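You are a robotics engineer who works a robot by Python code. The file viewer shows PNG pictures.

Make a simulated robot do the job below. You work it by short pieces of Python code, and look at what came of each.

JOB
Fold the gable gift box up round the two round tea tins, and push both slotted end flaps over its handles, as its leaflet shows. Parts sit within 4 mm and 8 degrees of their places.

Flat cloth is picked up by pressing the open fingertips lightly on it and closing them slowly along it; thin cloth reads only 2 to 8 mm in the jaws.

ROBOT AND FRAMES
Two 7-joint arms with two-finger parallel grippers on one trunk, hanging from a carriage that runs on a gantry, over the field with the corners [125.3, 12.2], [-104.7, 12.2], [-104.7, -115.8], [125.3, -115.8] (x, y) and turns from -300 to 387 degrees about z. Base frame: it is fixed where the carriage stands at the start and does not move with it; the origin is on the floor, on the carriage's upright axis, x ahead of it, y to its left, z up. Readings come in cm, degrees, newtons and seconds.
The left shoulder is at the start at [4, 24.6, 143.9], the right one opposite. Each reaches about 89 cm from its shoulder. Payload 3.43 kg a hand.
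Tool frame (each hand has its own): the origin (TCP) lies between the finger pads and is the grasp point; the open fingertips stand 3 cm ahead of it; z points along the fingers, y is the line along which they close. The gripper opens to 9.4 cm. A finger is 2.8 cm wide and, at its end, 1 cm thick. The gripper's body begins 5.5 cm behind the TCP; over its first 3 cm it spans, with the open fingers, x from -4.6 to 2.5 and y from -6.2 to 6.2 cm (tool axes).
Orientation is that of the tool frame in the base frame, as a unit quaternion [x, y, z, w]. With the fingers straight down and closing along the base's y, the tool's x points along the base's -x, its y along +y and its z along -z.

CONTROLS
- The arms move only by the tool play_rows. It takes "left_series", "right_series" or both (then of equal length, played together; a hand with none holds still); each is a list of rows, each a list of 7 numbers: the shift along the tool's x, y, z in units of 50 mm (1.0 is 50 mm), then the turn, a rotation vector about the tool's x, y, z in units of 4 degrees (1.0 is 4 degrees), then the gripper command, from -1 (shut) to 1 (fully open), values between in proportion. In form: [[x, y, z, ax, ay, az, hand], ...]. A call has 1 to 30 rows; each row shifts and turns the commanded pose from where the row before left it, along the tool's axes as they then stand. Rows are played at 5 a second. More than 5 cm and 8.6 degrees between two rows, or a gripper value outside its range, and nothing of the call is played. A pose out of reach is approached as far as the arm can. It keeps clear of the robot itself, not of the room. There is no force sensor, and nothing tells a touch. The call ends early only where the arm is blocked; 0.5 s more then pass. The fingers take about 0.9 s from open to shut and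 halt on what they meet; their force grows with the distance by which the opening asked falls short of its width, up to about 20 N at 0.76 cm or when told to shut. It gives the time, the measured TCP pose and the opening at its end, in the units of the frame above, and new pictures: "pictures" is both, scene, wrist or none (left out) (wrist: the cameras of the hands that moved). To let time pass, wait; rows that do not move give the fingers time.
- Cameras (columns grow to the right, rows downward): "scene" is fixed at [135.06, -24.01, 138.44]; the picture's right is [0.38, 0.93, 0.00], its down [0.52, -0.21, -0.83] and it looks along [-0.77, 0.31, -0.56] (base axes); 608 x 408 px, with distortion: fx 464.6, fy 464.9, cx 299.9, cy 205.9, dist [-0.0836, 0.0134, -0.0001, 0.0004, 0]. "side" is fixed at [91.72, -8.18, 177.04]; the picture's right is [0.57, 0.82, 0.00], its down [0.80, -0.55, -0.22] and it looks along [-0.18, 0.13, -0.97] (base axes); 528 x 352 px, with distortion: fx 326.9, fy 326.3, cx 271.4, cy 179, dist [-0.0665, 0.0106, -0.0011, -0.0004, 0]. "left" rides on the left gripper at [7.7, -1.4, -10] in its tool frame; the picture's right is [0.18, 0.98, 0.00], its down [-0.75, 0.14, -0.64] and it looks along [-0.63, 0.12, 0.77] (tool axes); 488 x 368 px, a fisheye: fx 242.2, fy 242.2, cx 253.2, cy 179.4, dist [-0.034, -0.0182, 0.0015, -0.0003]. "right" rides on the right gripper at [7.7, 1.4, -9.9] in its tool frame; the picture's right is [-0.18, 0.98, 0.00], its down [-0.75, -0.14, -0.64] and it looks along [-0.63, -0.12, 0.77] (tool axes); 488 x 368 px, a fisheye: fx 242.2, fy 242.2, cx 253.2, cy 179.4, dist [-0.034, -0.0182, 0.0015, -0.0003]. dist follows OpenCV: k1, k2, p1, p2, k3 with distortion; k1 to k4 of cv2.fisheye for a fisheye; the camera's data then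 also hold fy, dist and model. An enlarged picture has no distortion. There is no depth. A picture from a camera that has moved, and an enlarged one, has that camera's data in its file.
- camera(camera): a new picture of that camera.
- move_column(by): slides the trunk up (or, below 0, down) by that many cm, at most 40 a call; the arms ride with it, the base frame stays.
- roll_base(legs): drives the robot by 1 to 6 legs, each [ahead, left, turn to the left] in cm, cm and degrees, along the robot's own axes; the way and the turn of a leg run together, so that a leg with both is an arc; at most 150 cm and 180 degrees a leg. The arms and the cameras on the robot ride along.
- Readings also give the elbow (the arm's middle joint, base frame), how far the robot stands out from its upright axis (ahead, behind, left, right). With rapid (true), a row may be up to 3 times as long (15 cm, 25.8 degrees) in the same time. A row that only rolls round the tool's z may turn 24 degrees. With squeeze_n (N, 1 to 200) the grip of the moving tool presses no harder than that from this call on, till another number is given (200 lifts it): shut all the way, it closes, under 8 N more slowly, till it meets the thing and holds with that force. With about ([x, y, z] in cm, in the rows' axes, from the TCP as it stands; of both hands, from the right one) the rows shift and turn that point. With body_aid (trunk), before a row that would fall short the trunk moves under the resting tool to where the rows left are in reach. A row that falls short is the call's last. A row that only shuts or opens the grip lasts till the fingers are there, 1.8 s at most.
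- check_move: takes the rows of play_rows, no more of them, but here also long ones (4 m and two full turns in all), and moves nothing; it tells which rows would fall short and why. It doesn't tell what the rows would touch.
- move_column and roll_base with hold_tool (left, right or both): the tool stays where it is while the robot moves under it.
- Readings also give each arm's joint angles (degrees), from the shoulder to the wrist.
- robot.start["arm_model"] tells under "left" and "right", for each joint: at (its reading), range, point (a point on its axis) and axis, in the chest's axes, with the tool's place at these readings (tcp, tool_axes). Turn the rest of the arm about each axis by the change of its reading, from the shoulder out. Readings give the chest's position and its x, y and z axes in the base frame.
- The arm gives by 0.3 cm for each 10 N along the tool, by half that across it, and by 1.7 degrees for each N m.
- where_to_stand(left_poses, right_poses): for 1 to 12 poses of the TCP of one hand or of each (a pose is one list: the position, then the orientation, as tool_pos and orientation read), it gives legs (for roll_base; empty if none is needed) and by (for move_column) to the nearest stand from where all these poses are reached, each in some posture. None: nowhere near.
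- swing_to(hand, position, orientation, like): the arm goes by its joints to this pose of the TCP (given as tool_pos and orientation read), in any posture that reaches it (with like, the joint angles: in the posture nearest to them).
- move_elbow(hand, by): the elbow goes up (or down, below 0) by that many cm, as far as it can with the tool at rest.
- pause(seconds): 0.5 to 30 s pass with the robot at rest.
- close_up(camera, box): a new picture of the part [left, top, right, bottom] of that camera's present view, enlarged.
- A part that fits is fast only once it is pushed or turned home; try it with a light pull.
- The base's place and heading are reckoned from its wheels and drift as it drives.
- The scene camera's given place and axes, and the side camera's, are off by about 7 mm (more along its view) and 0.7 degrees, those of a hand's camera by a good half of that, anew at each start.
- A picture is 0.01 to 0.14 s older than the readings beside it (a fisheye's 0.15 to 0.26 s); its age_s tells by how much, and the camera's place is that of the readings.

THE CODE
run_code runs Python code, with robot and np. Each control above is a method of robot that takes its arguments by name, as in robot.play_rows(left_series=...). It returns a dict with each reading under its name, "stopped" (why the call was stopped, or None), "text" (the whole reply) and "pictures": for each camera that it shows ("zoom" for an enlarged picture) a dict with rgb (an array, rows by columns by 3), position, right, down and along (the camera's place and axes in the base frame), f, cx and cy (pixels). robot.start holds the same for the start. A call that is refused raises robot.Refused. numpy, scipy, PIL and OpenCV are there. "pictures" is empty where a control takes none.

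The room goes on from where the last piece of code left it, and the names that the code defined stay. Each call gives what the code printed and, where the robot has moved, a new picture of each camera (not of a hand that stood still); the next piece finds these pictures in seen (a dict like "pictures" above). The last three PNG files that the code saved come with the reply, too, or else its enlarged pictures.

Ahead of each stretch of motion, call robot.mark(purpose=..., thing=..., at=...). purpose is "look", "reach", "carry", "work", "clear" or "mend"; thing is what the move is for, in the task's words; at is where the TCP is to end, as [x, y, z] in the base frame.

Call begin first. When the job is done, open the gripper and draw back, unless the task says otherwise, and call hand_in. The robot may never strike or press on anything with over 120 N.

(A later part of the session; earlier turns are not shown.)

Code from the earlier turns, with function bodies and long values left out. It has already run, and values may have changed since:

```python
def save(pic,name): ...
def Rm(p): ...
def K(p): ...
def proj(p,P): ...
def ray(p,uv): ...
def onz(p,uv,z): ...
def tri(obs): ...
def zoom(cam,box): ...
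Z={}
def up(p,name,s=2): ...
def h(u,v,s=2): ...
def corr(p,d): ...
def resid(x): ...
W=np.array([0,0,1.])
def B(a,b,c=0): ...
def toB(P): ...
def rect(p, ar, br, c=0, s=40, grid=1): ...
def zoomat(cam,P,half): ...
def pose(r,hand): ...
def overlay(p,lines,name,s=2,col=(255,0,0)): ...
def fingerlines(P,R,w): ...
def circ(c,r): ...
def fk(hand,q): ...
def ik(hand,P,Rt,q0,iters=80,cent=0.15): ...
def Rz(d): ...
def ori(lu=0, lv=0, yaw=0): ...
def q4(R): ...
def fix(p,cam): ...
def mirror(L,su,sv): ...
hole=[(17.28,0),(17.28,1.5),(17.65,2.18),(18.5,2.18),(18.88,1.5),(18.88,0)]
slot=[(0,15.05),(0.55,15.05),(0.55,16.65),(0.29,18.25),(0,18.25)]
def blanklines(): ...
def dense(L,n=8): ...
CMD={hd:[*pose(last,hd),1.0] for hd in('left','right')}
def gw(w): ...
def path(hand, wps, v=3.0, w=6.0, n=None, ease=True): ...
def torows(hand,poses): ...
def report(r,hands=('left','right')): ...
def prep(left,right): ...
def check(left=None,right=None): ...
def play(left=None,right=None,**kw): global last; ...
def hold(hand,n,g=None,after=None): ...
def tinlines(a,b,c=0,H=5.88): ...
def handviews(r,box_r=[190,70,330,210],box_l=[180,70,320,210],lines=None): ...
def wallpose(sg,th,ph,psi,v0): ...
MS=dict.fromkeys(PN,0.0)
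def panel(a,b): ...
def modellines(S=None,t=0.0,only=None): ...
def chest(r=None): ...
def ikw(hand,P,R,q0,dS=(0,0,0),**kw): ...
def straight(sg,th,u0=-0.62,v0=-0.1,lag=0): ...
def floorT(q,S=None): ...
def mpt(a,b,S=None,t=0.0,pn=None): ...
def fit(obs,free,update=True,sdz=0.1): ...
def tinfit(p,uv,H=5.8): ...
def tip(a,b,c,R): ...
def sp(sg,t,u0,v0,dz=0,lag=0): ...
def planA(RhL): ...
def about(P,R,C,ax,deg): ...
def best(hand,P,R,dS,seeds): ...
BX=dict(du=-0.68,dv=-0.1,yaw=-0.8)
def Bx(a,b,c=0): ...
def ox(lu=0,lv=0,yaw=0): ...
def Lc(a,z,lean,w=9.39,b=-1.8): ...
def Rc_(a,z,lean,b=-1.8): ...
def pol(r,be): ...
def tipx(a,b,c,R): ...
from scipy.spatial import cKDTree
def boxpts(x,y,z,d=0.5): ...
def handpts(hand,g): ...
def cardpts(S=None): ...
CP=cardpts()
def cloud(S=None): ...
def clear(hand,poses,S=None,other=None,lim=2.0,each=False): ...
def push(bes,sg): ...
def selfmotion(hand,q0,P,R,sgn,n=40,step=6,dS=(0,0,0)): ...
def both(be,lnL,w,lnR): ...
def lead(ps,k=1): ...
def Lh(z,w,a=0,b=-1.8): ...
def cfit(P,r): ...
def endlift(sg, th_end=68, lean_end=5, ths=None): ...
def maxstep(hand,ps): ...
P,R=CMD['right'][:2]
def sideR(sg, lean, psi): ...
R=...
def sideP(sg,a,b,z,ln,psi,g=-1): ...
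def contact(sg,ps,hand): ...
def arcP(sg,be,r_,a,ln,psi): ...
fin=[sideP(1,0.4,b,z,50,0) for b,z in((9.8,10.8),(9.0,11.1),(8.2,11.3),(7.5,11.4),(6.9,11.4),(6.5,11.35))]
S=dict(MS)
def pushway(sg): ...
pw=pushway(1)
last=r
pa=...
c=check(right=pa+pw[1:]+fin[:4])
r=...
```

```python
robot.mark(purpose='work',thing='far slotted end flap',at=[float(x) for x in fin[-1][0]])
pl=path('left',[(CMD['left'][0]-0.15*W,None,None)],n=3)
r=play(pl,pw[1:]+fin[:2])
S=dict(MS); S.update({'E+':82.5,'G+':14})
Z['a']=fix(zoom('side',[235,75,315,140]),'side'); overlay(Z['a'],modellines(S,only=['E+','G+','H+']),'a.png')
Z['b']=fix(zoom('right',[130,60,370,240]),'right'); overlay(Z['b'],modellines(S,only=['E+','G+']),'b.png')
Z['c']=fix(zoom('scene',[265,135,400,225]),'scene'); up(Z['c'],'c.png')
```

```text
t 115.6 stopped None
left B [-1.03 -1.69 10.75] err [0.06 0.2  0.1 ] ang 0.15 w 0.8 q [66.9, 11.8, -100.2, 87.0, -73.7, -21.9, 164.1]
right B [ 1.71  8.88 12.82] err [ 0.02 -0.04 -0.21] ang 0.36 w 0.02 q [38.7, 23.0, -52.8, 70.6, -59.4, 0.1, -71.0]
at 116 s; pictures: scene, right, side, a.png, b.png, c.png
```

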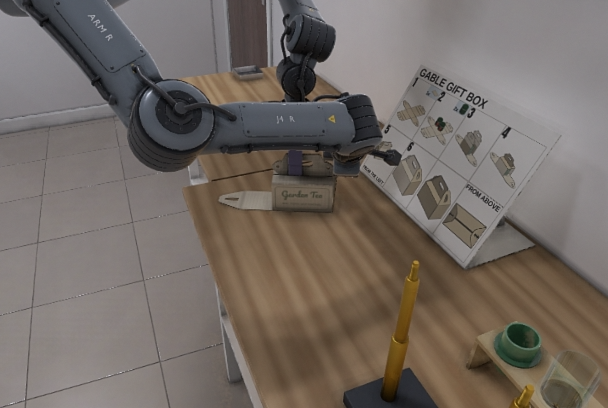

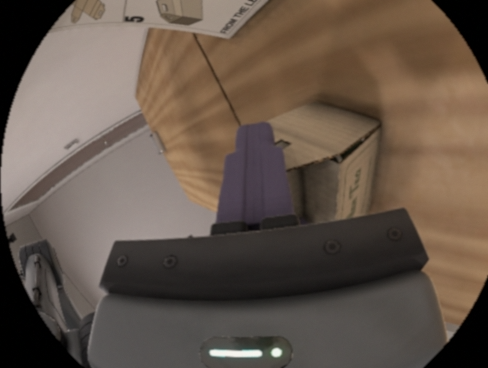

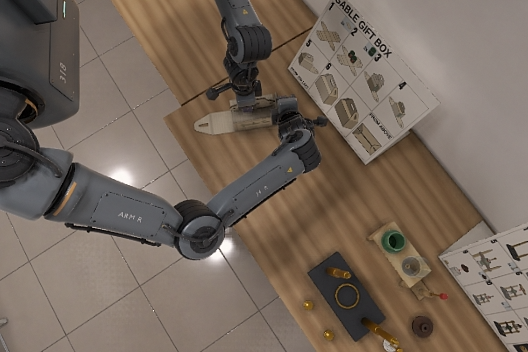

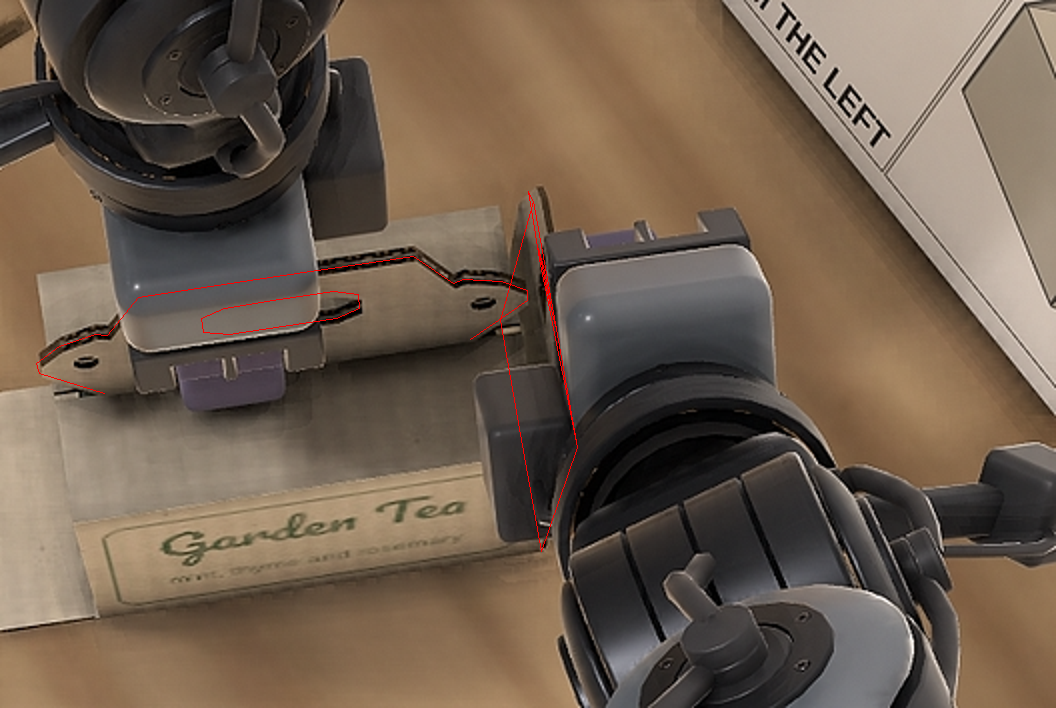

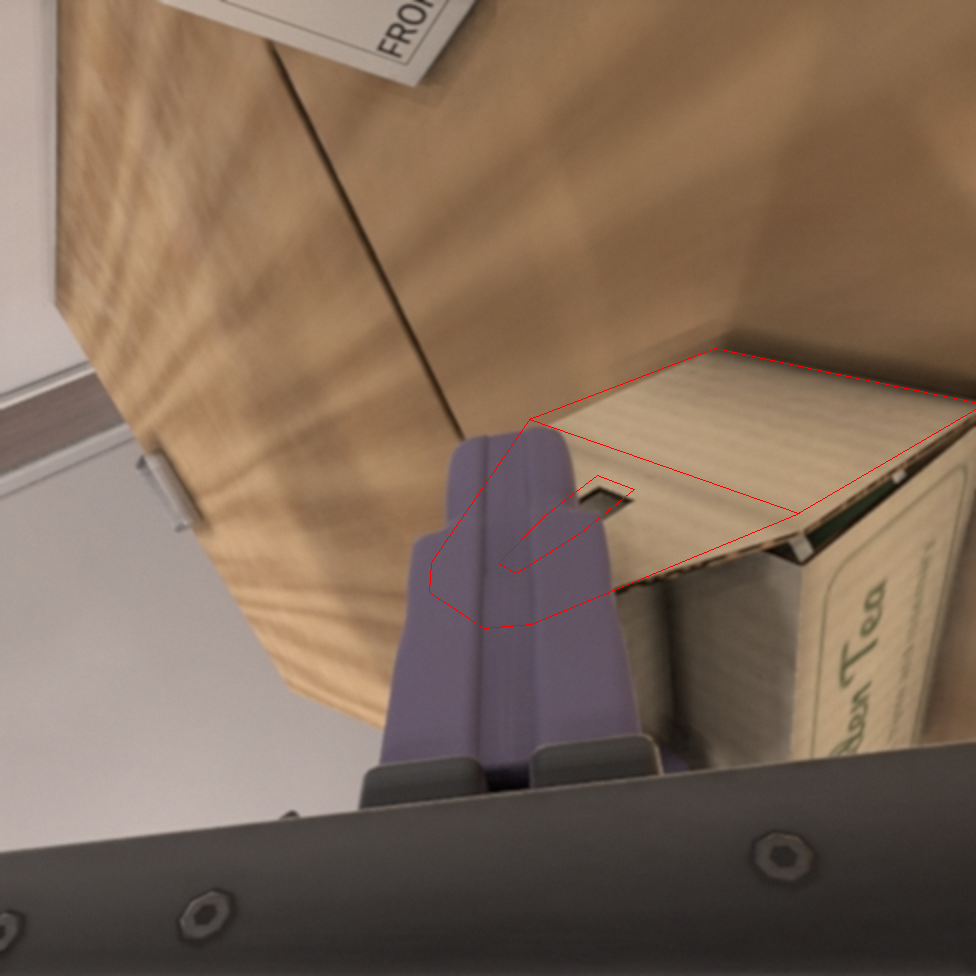

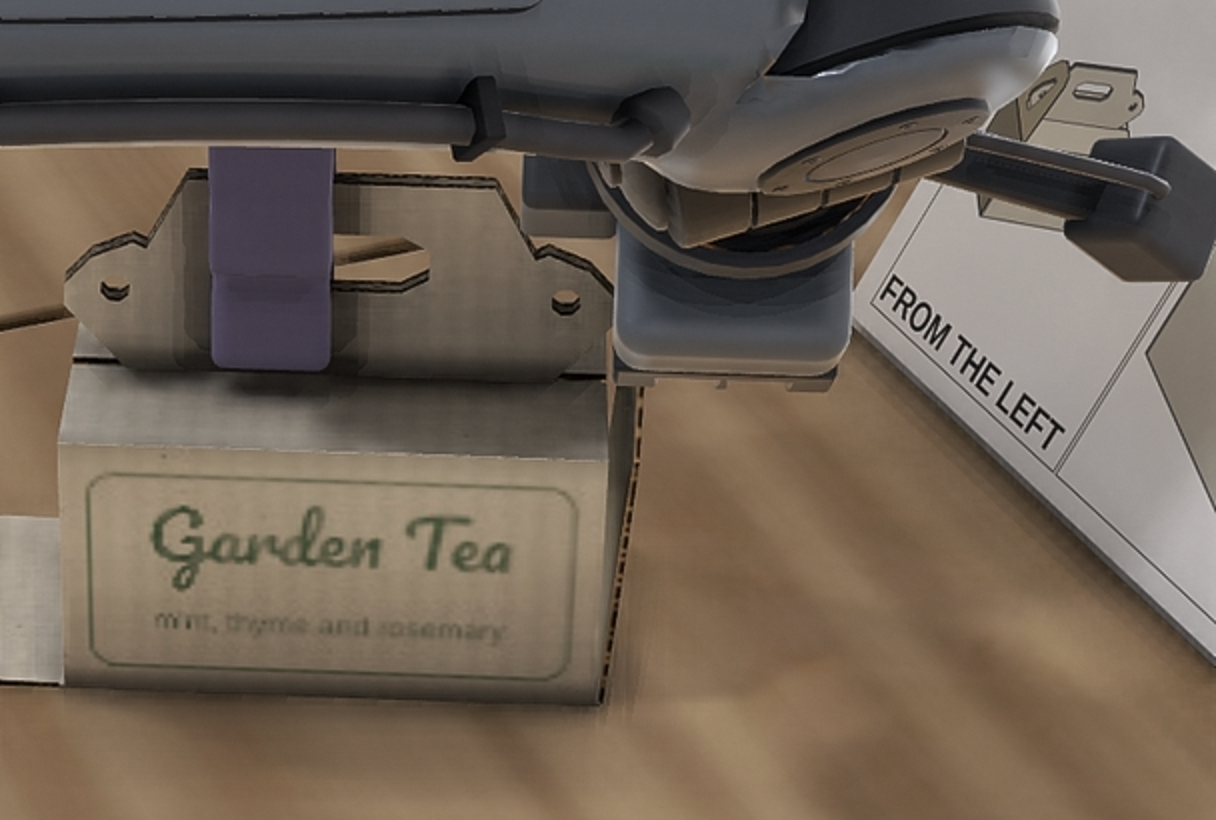

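```python
fin=[sideP(1,0.4,b,z+0.25,50,0) for b,z in((8.4,11.25),(7.9,11.35),(7.4,11.4),(7.0,11.4),(6.75,11.4))]
r=play(right=fin); report(r,['left'])
S=dict(MS); S.update({'E+':90,'G+':25})
Z['a']=fix(zoom('side',[245,80,300,125]),'side'); up(Z['a'],'a.png')
Z['b']=fix(zoom('right',[220,100,370,230]),'right'); overlay(Z['b'],modellines(S,t=0.16,only=['E+','G+']),'b.png')
Z['c']=fix(zoom('scene',[295,140,365,215]),'scene'); overlay(Z['c'],modellines(S,only=['E+','G+']),'c.png')
```

```text
t 116.9 stopped None
right B [ 1.58  6.77 13.36] err [-0.08  0.09 -0.22] ang 0.4 w 0.02 q [35.9, 25.3, -52.0, 77.2, -58.8, -2.1, -68.5]
t 116.9 stopped None
left B [-1.03 -1.69 10.73] err [0.06 0.2  0.08] ang 0.15 w 0.8 q [66.9, 11.8, -100.3, 87.0, -73.7, -21.9, 164.1]
at 117 s; pictures: scene, right, side, a.png, b.png, c.png
```

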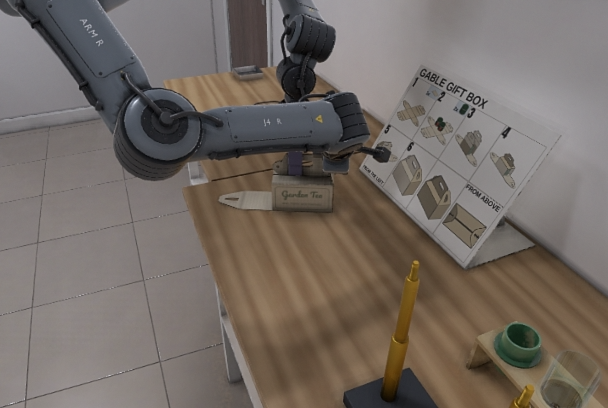

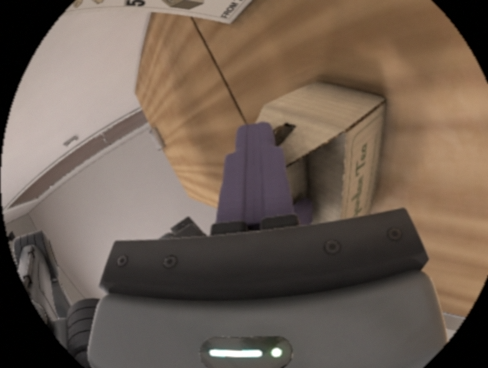

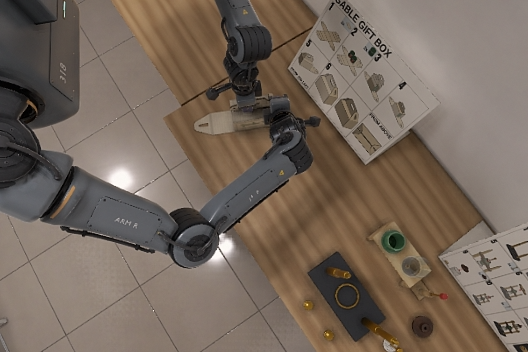

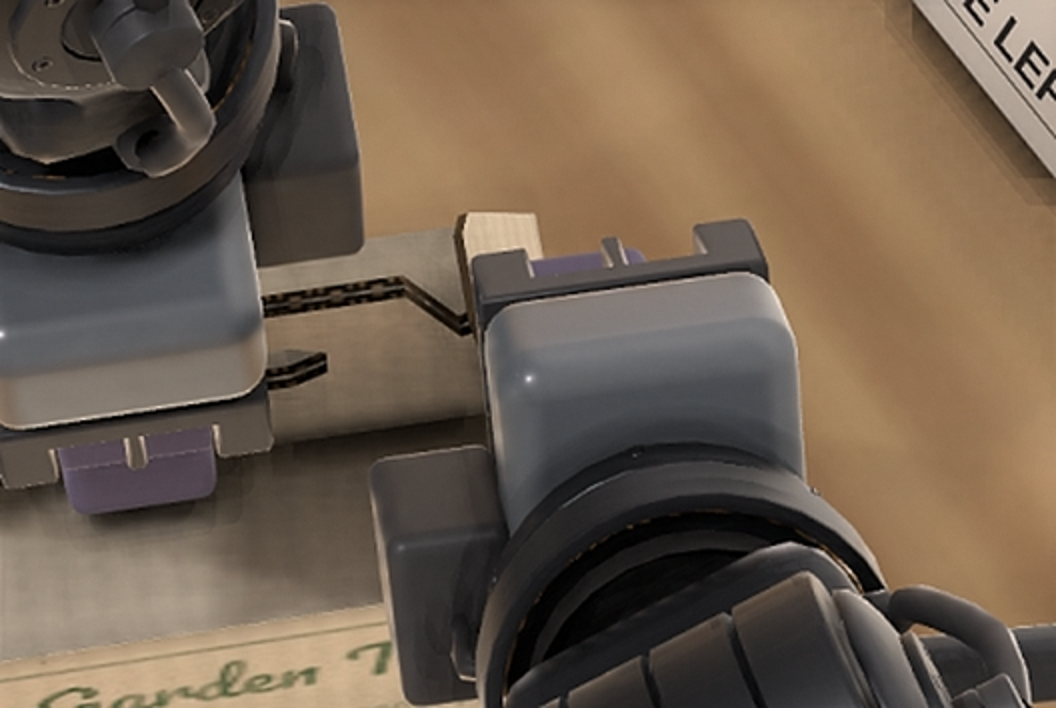

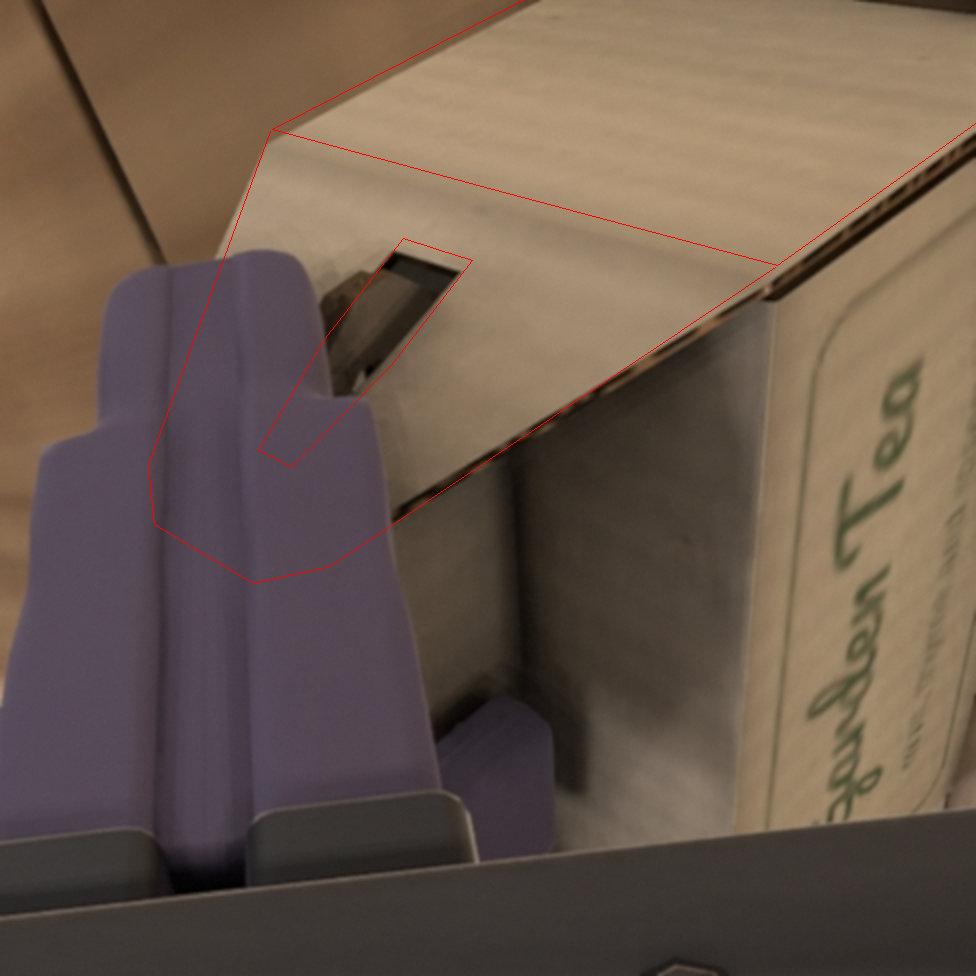

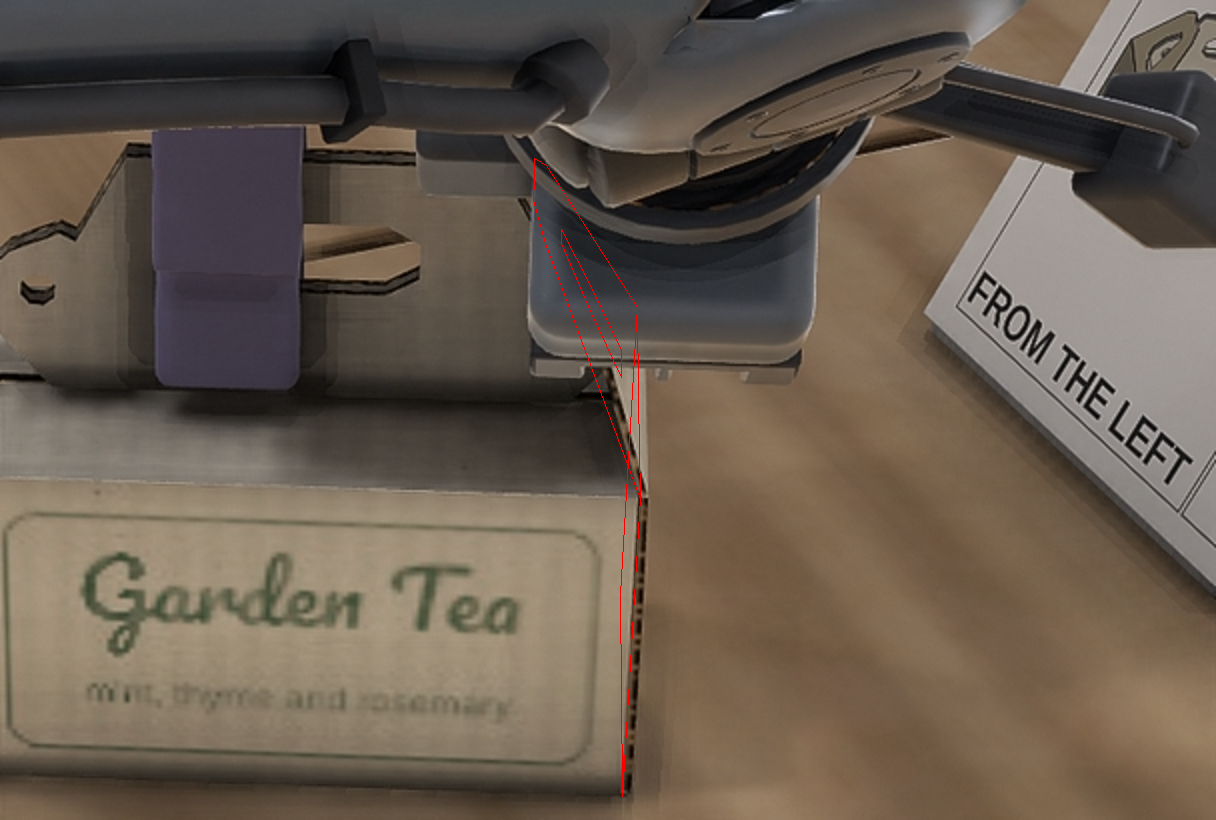

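```python
fin=[sideP(1,0.4,b,z+0.25,50,0) for b,z in((6.5,11.37),(6.28,11.33),(6.1,11.3),(6.1,11.3))]
r=play(right=fin); report(r,['left'])
S=dict(MS); S.update({'E+':90,'G+':30})
Z['a']=fix(zoom('side',[245,80,300,125]),'side'); overlay(Z['a'],modellines(S,t=0.16,only=['G+','H+']),'a.png')
Z['b']=fix(zoom('right',[220,100,370,230]),'right'); overlay(Z['b'],modellines(S,t=0.16,only=['E+','G+']),'b.png')
Z['c']=fix(zoom('scene',[265,140,365,220]),'scene'); overlay(Z['c'],modellines(S,t=0.16,only=['E+','G+','H+','W+']),'c.png')
```

```text
t 117.8 stopped None
right B [ 1.7   6.36 13.5 ] err [0.05 0.33 0.02] ang 0.72 w 0.02 q [35.3, 25.8, -51.9, 78.6, -58.5, -2.7, -68.1]
t 117.8 stopped None
left B [-1.07 -1.99 10.82] err [ 0.01 -0.1   0.17] ang 0.32 w 0.8 q [66.9, 11.8, -100.4, 87.4, -73.7, -22.1, 164.3]
at 118 s; pictures: scene, right, side, a.png, b.png, c.png
```

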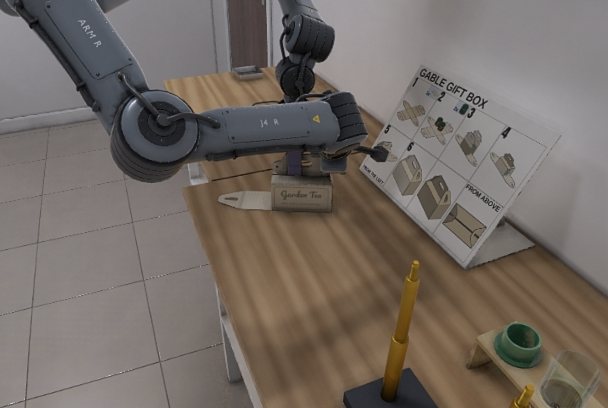

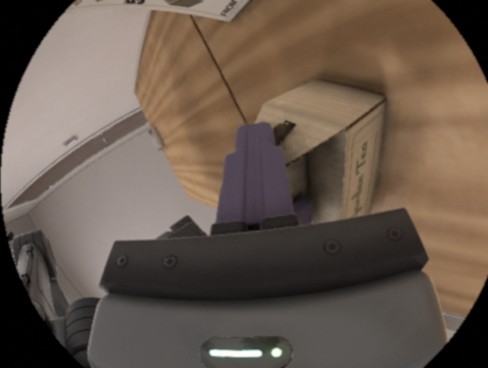

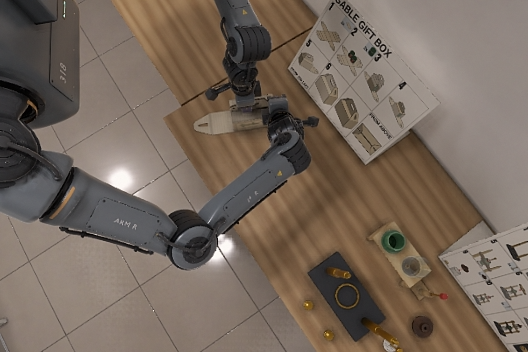

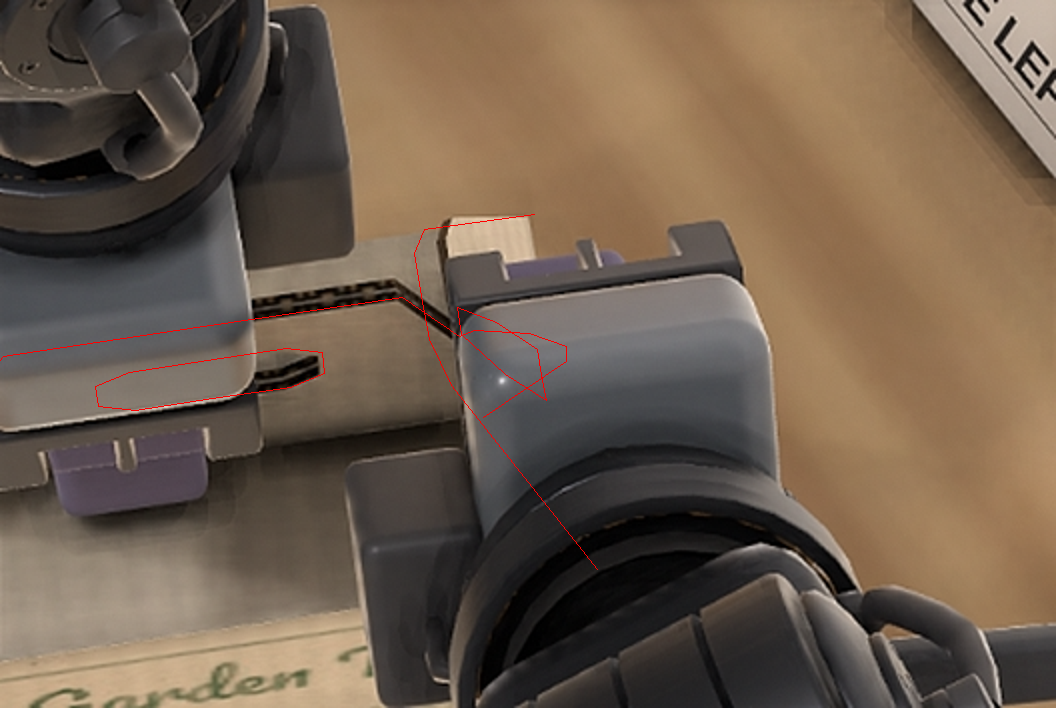

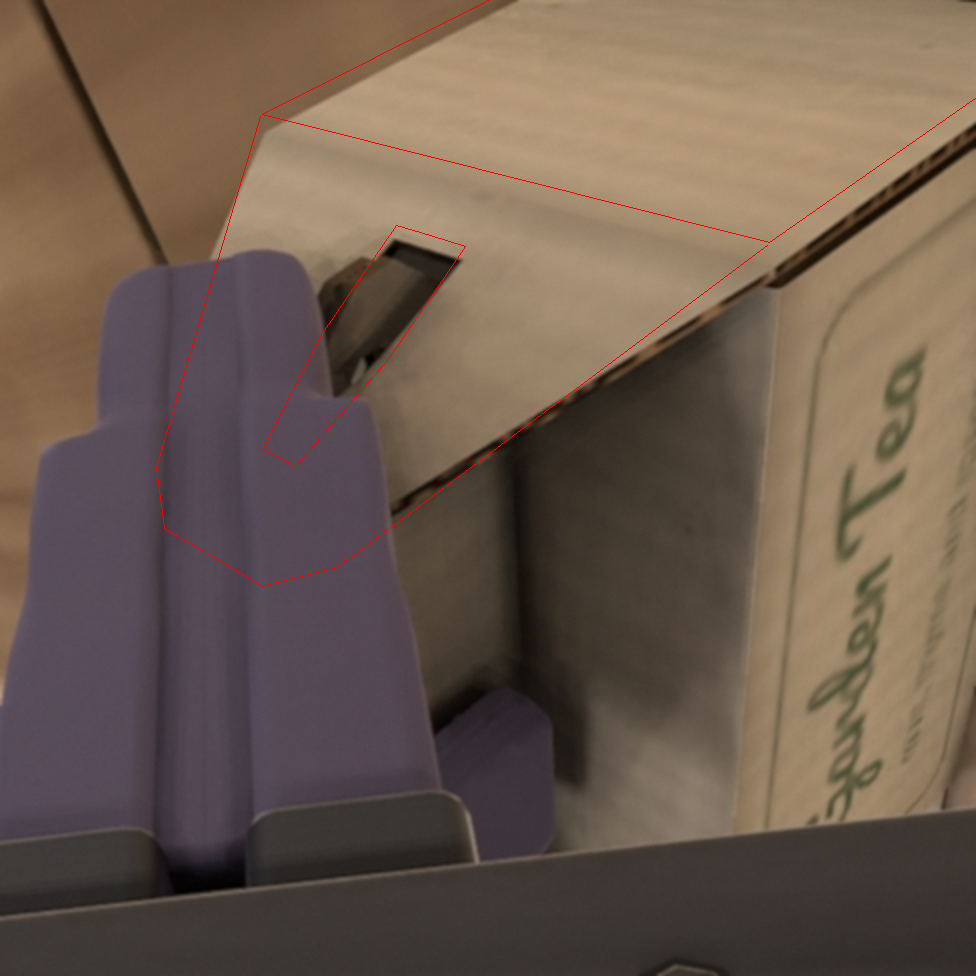

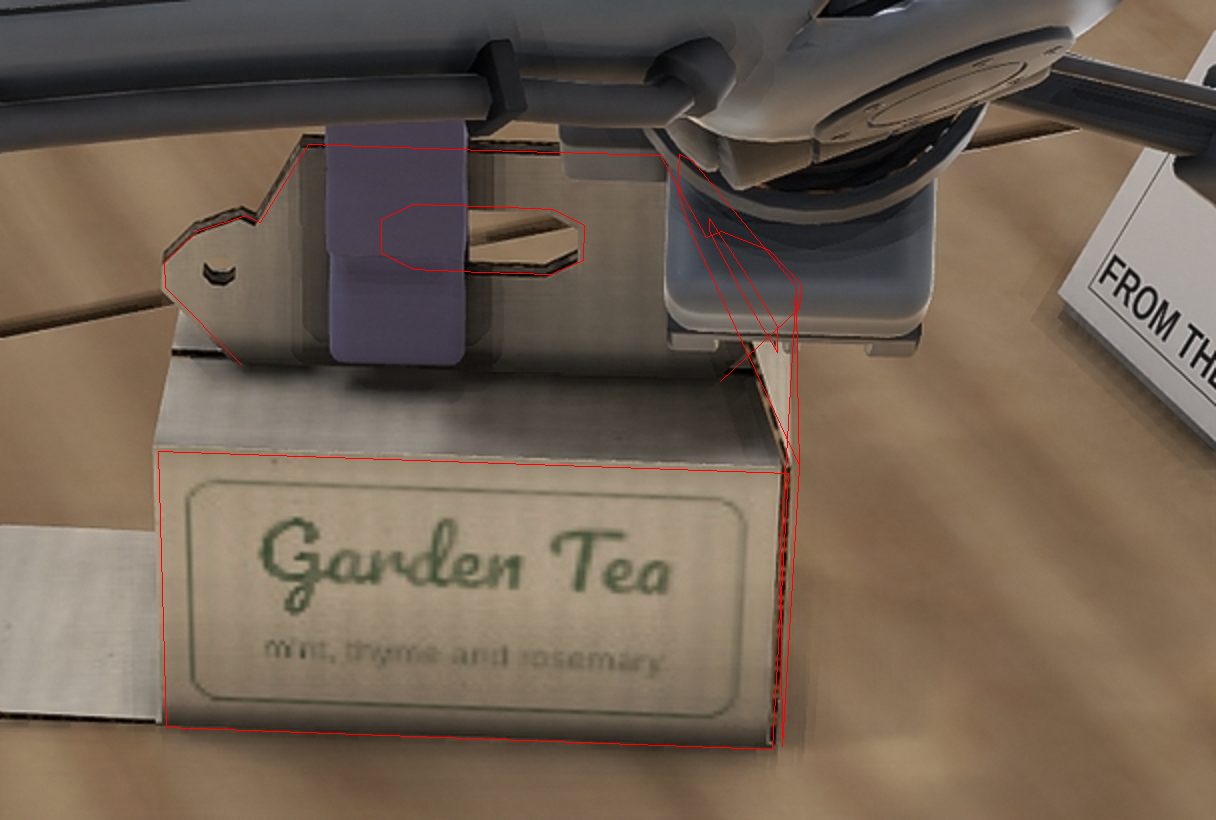

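```python
import inspect
print(MS)
print(BX)
print({k:(toB(v[0]),v[2]) for k,v in CMD.items()})
```

```text
{'du': -1.1404105396139468, 'dv': -0.02139981621111791, 'yaw': -0.8568473881014507, 'dz': 0, 'W+': 90, 'R+': 90, 'H+': -90, 'W-': 90, 'R-': 90, 'H-': -90, 'E+': 26.3, 'G+': 2.5, 'E-': 0.0, 'G-': 0.0, 'roll': 0, 'pitch': 0.0}
{'du': -1.14, 'dv': -0.03, 'yaw': -0.86}
{'left': (array([-1.09, -1.89, 10.65]), -1.0), 'right': (array([ 1.65,  6.03, 13.48]), -1)}
at 118 s; pictures: none, as the robot has not moved
```

```python
ps=zoom('scene',[300,135,400,205]); up(ps,'a.png')
pl=zoom('left',[195,10,335,110]); up(pl,'b.png')
pr=zoom('right',[220,100,370,230]); up(pr,'c.png')
print(slot, hole)
```

```text
[(0, 15.05), (0.55, 15.05), (0.55, 16.65), (0.29, 18.25), (0, 18.25)] [(17.28, 0), (17.28, 1.5), (17.65, 2.18), (18.5, 2.18), (18.88, 1.5), (18.88, 0)]
at 118 s; pictures: a.png, b.png, c.png
```

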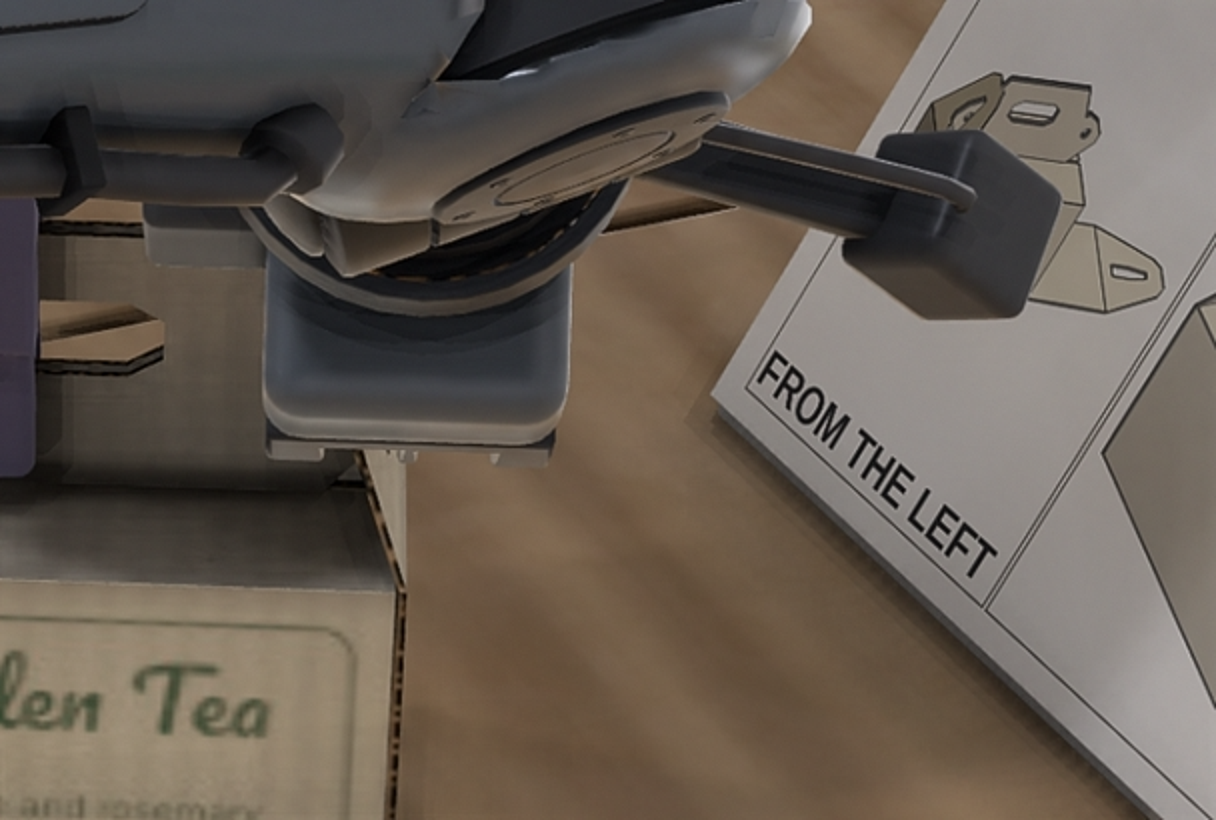

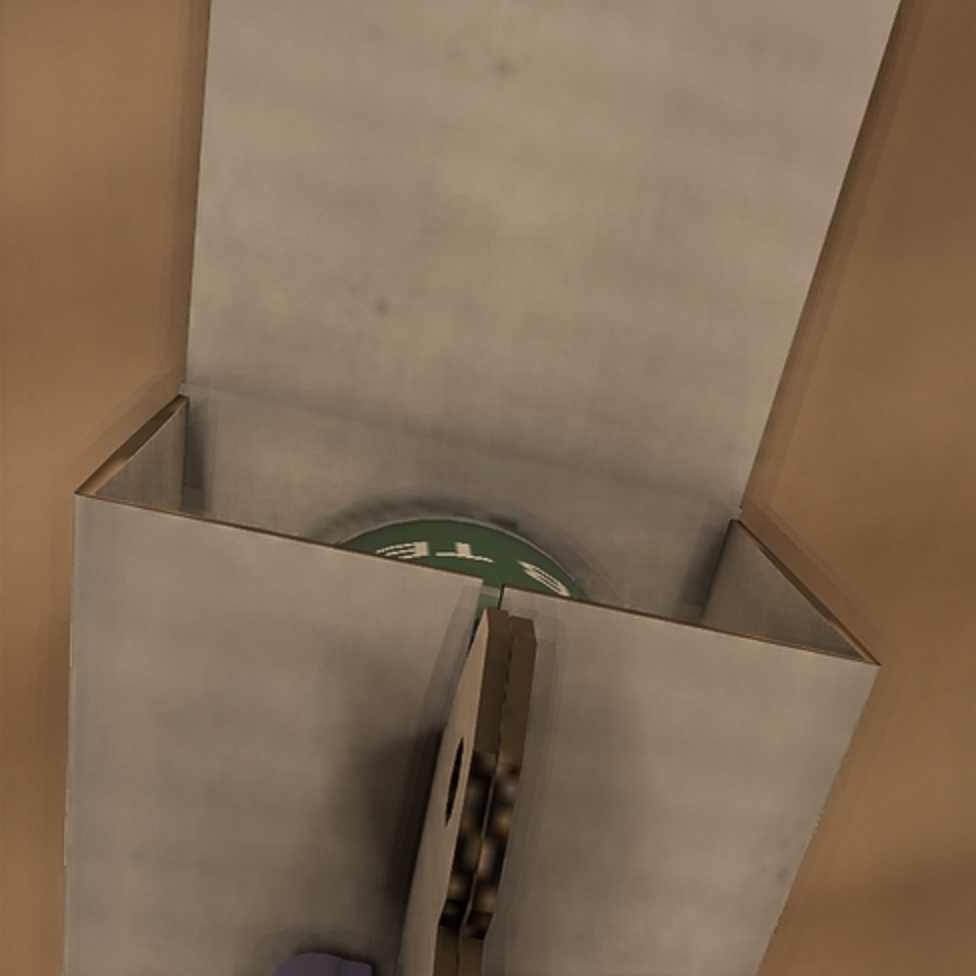

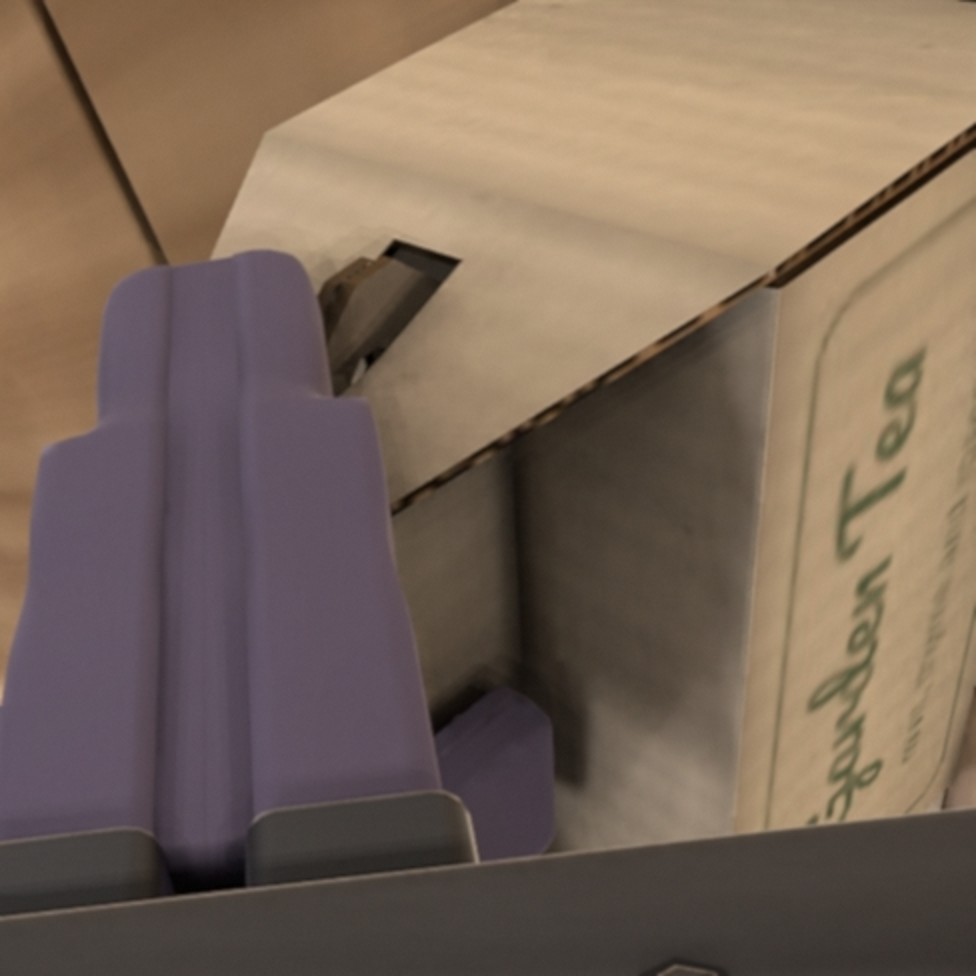

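```python
pd=zoom('side',[245,80,300,125]); up(pd,'a.png')
s=robot.camera(camera='scene')['pictures']['scene']; up(s,'b.png')
pf=zoom('scene',[370,110,520,260]); up(pf,'c.png')
```

```text
at 118 s; pictures: a.png, b.png, c.png
```

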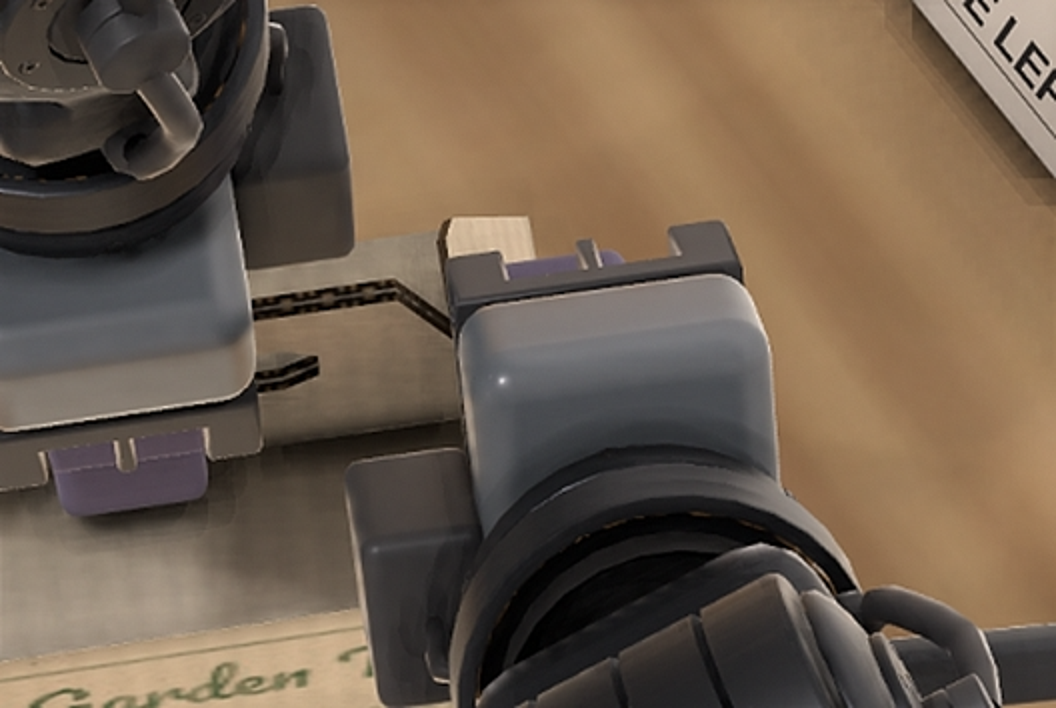

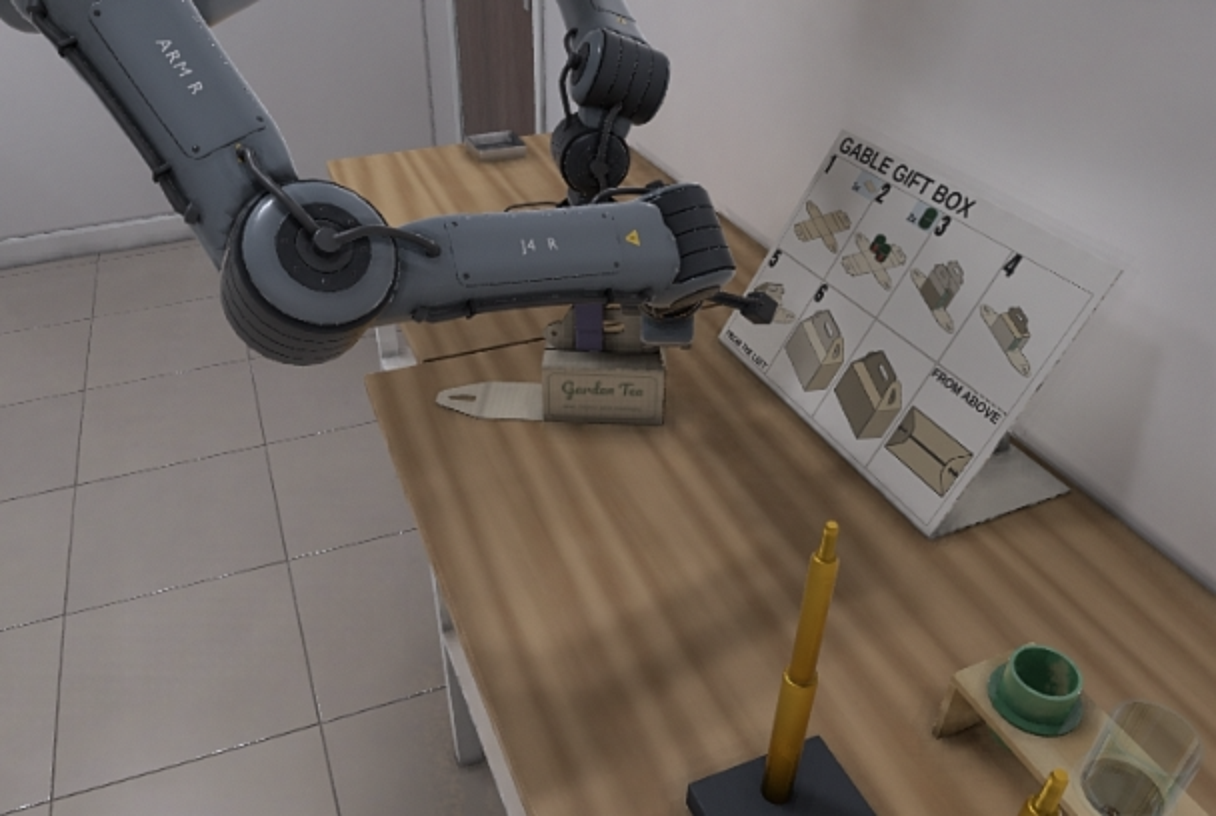

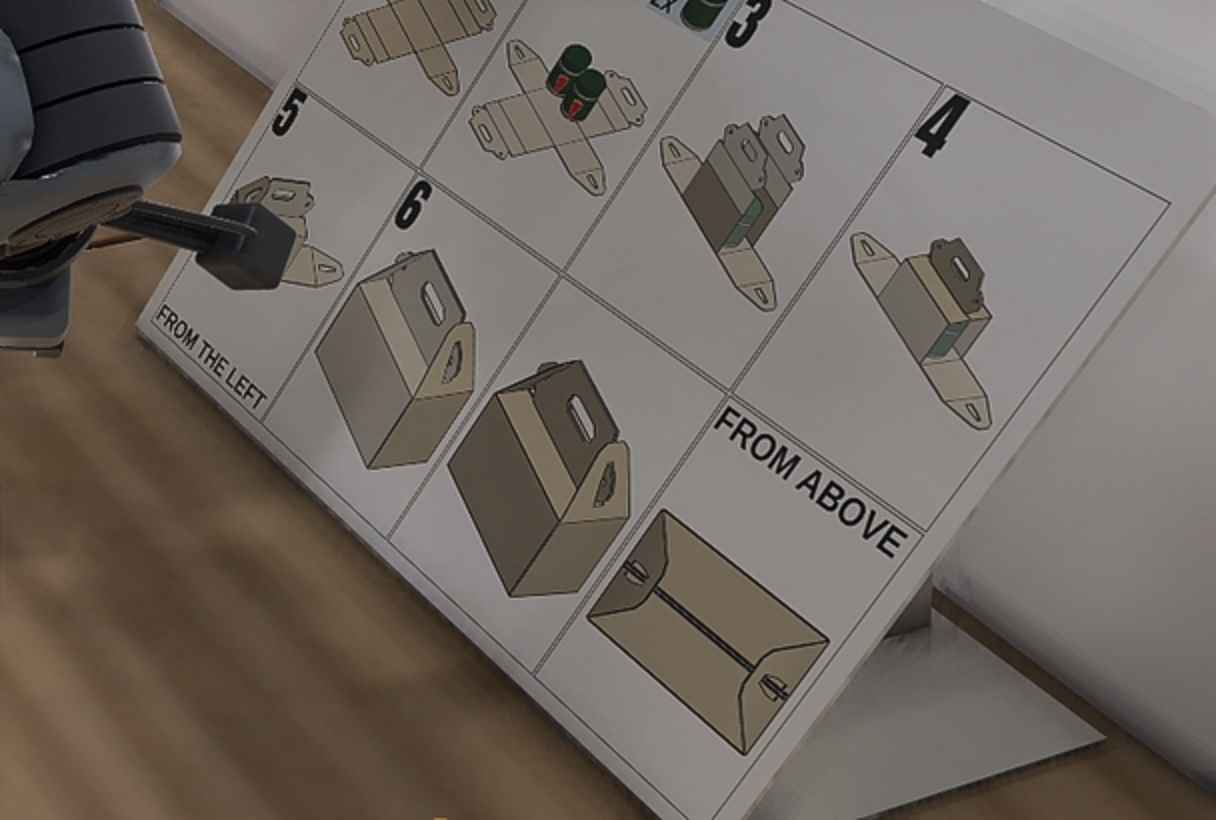

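```python
P,R,g=CMD['left']
T=P+np.array([0,0,-0.25])
robot.mark(purpose='work',thing='far slotted end flap over the handles',at=[float(x) for x in T])
L=path('left',[(T,R,g)],n=3,ease=False); L+=hold('left',2,after=L)
r=play(left=L)
report(r)
pd=zoom('side',[245,80,300,125]); up(pd,'a.png')
pr=zoom('right',[220,100,370,230]); up(pr,'b.png')
ps=zoom('scene',[265,135,365,215]); up(ps,'c.png')
```

```text
t 118.9 stopped None
left B [-1.1  -1.75 10.79] err [-0.01  0.14  0.39] ang 0.26 w 0.81 q [66.8, 11.5, -100.4, 87.0, -73.8, -22.1, 164.2]
t 118.9 stopped None
left B [-1.1  -1.75 10.79] err [-0.01  0.14  0.39] ang 0.26 w 0.81 q [66.8, 11.5, -100.4, 87.0, -73.8, -22.1, 164.2]
right B [ 1.68  6.32 13.5 ] err [0.03 0.29 0.02] ang 0.4 w 0.02 q [35.2, 25.8, -51.9, 78.6, -58.6, -2.6, -68.1]
at 119 s; pictures: scene, side, a.png, b.png, c.png
```

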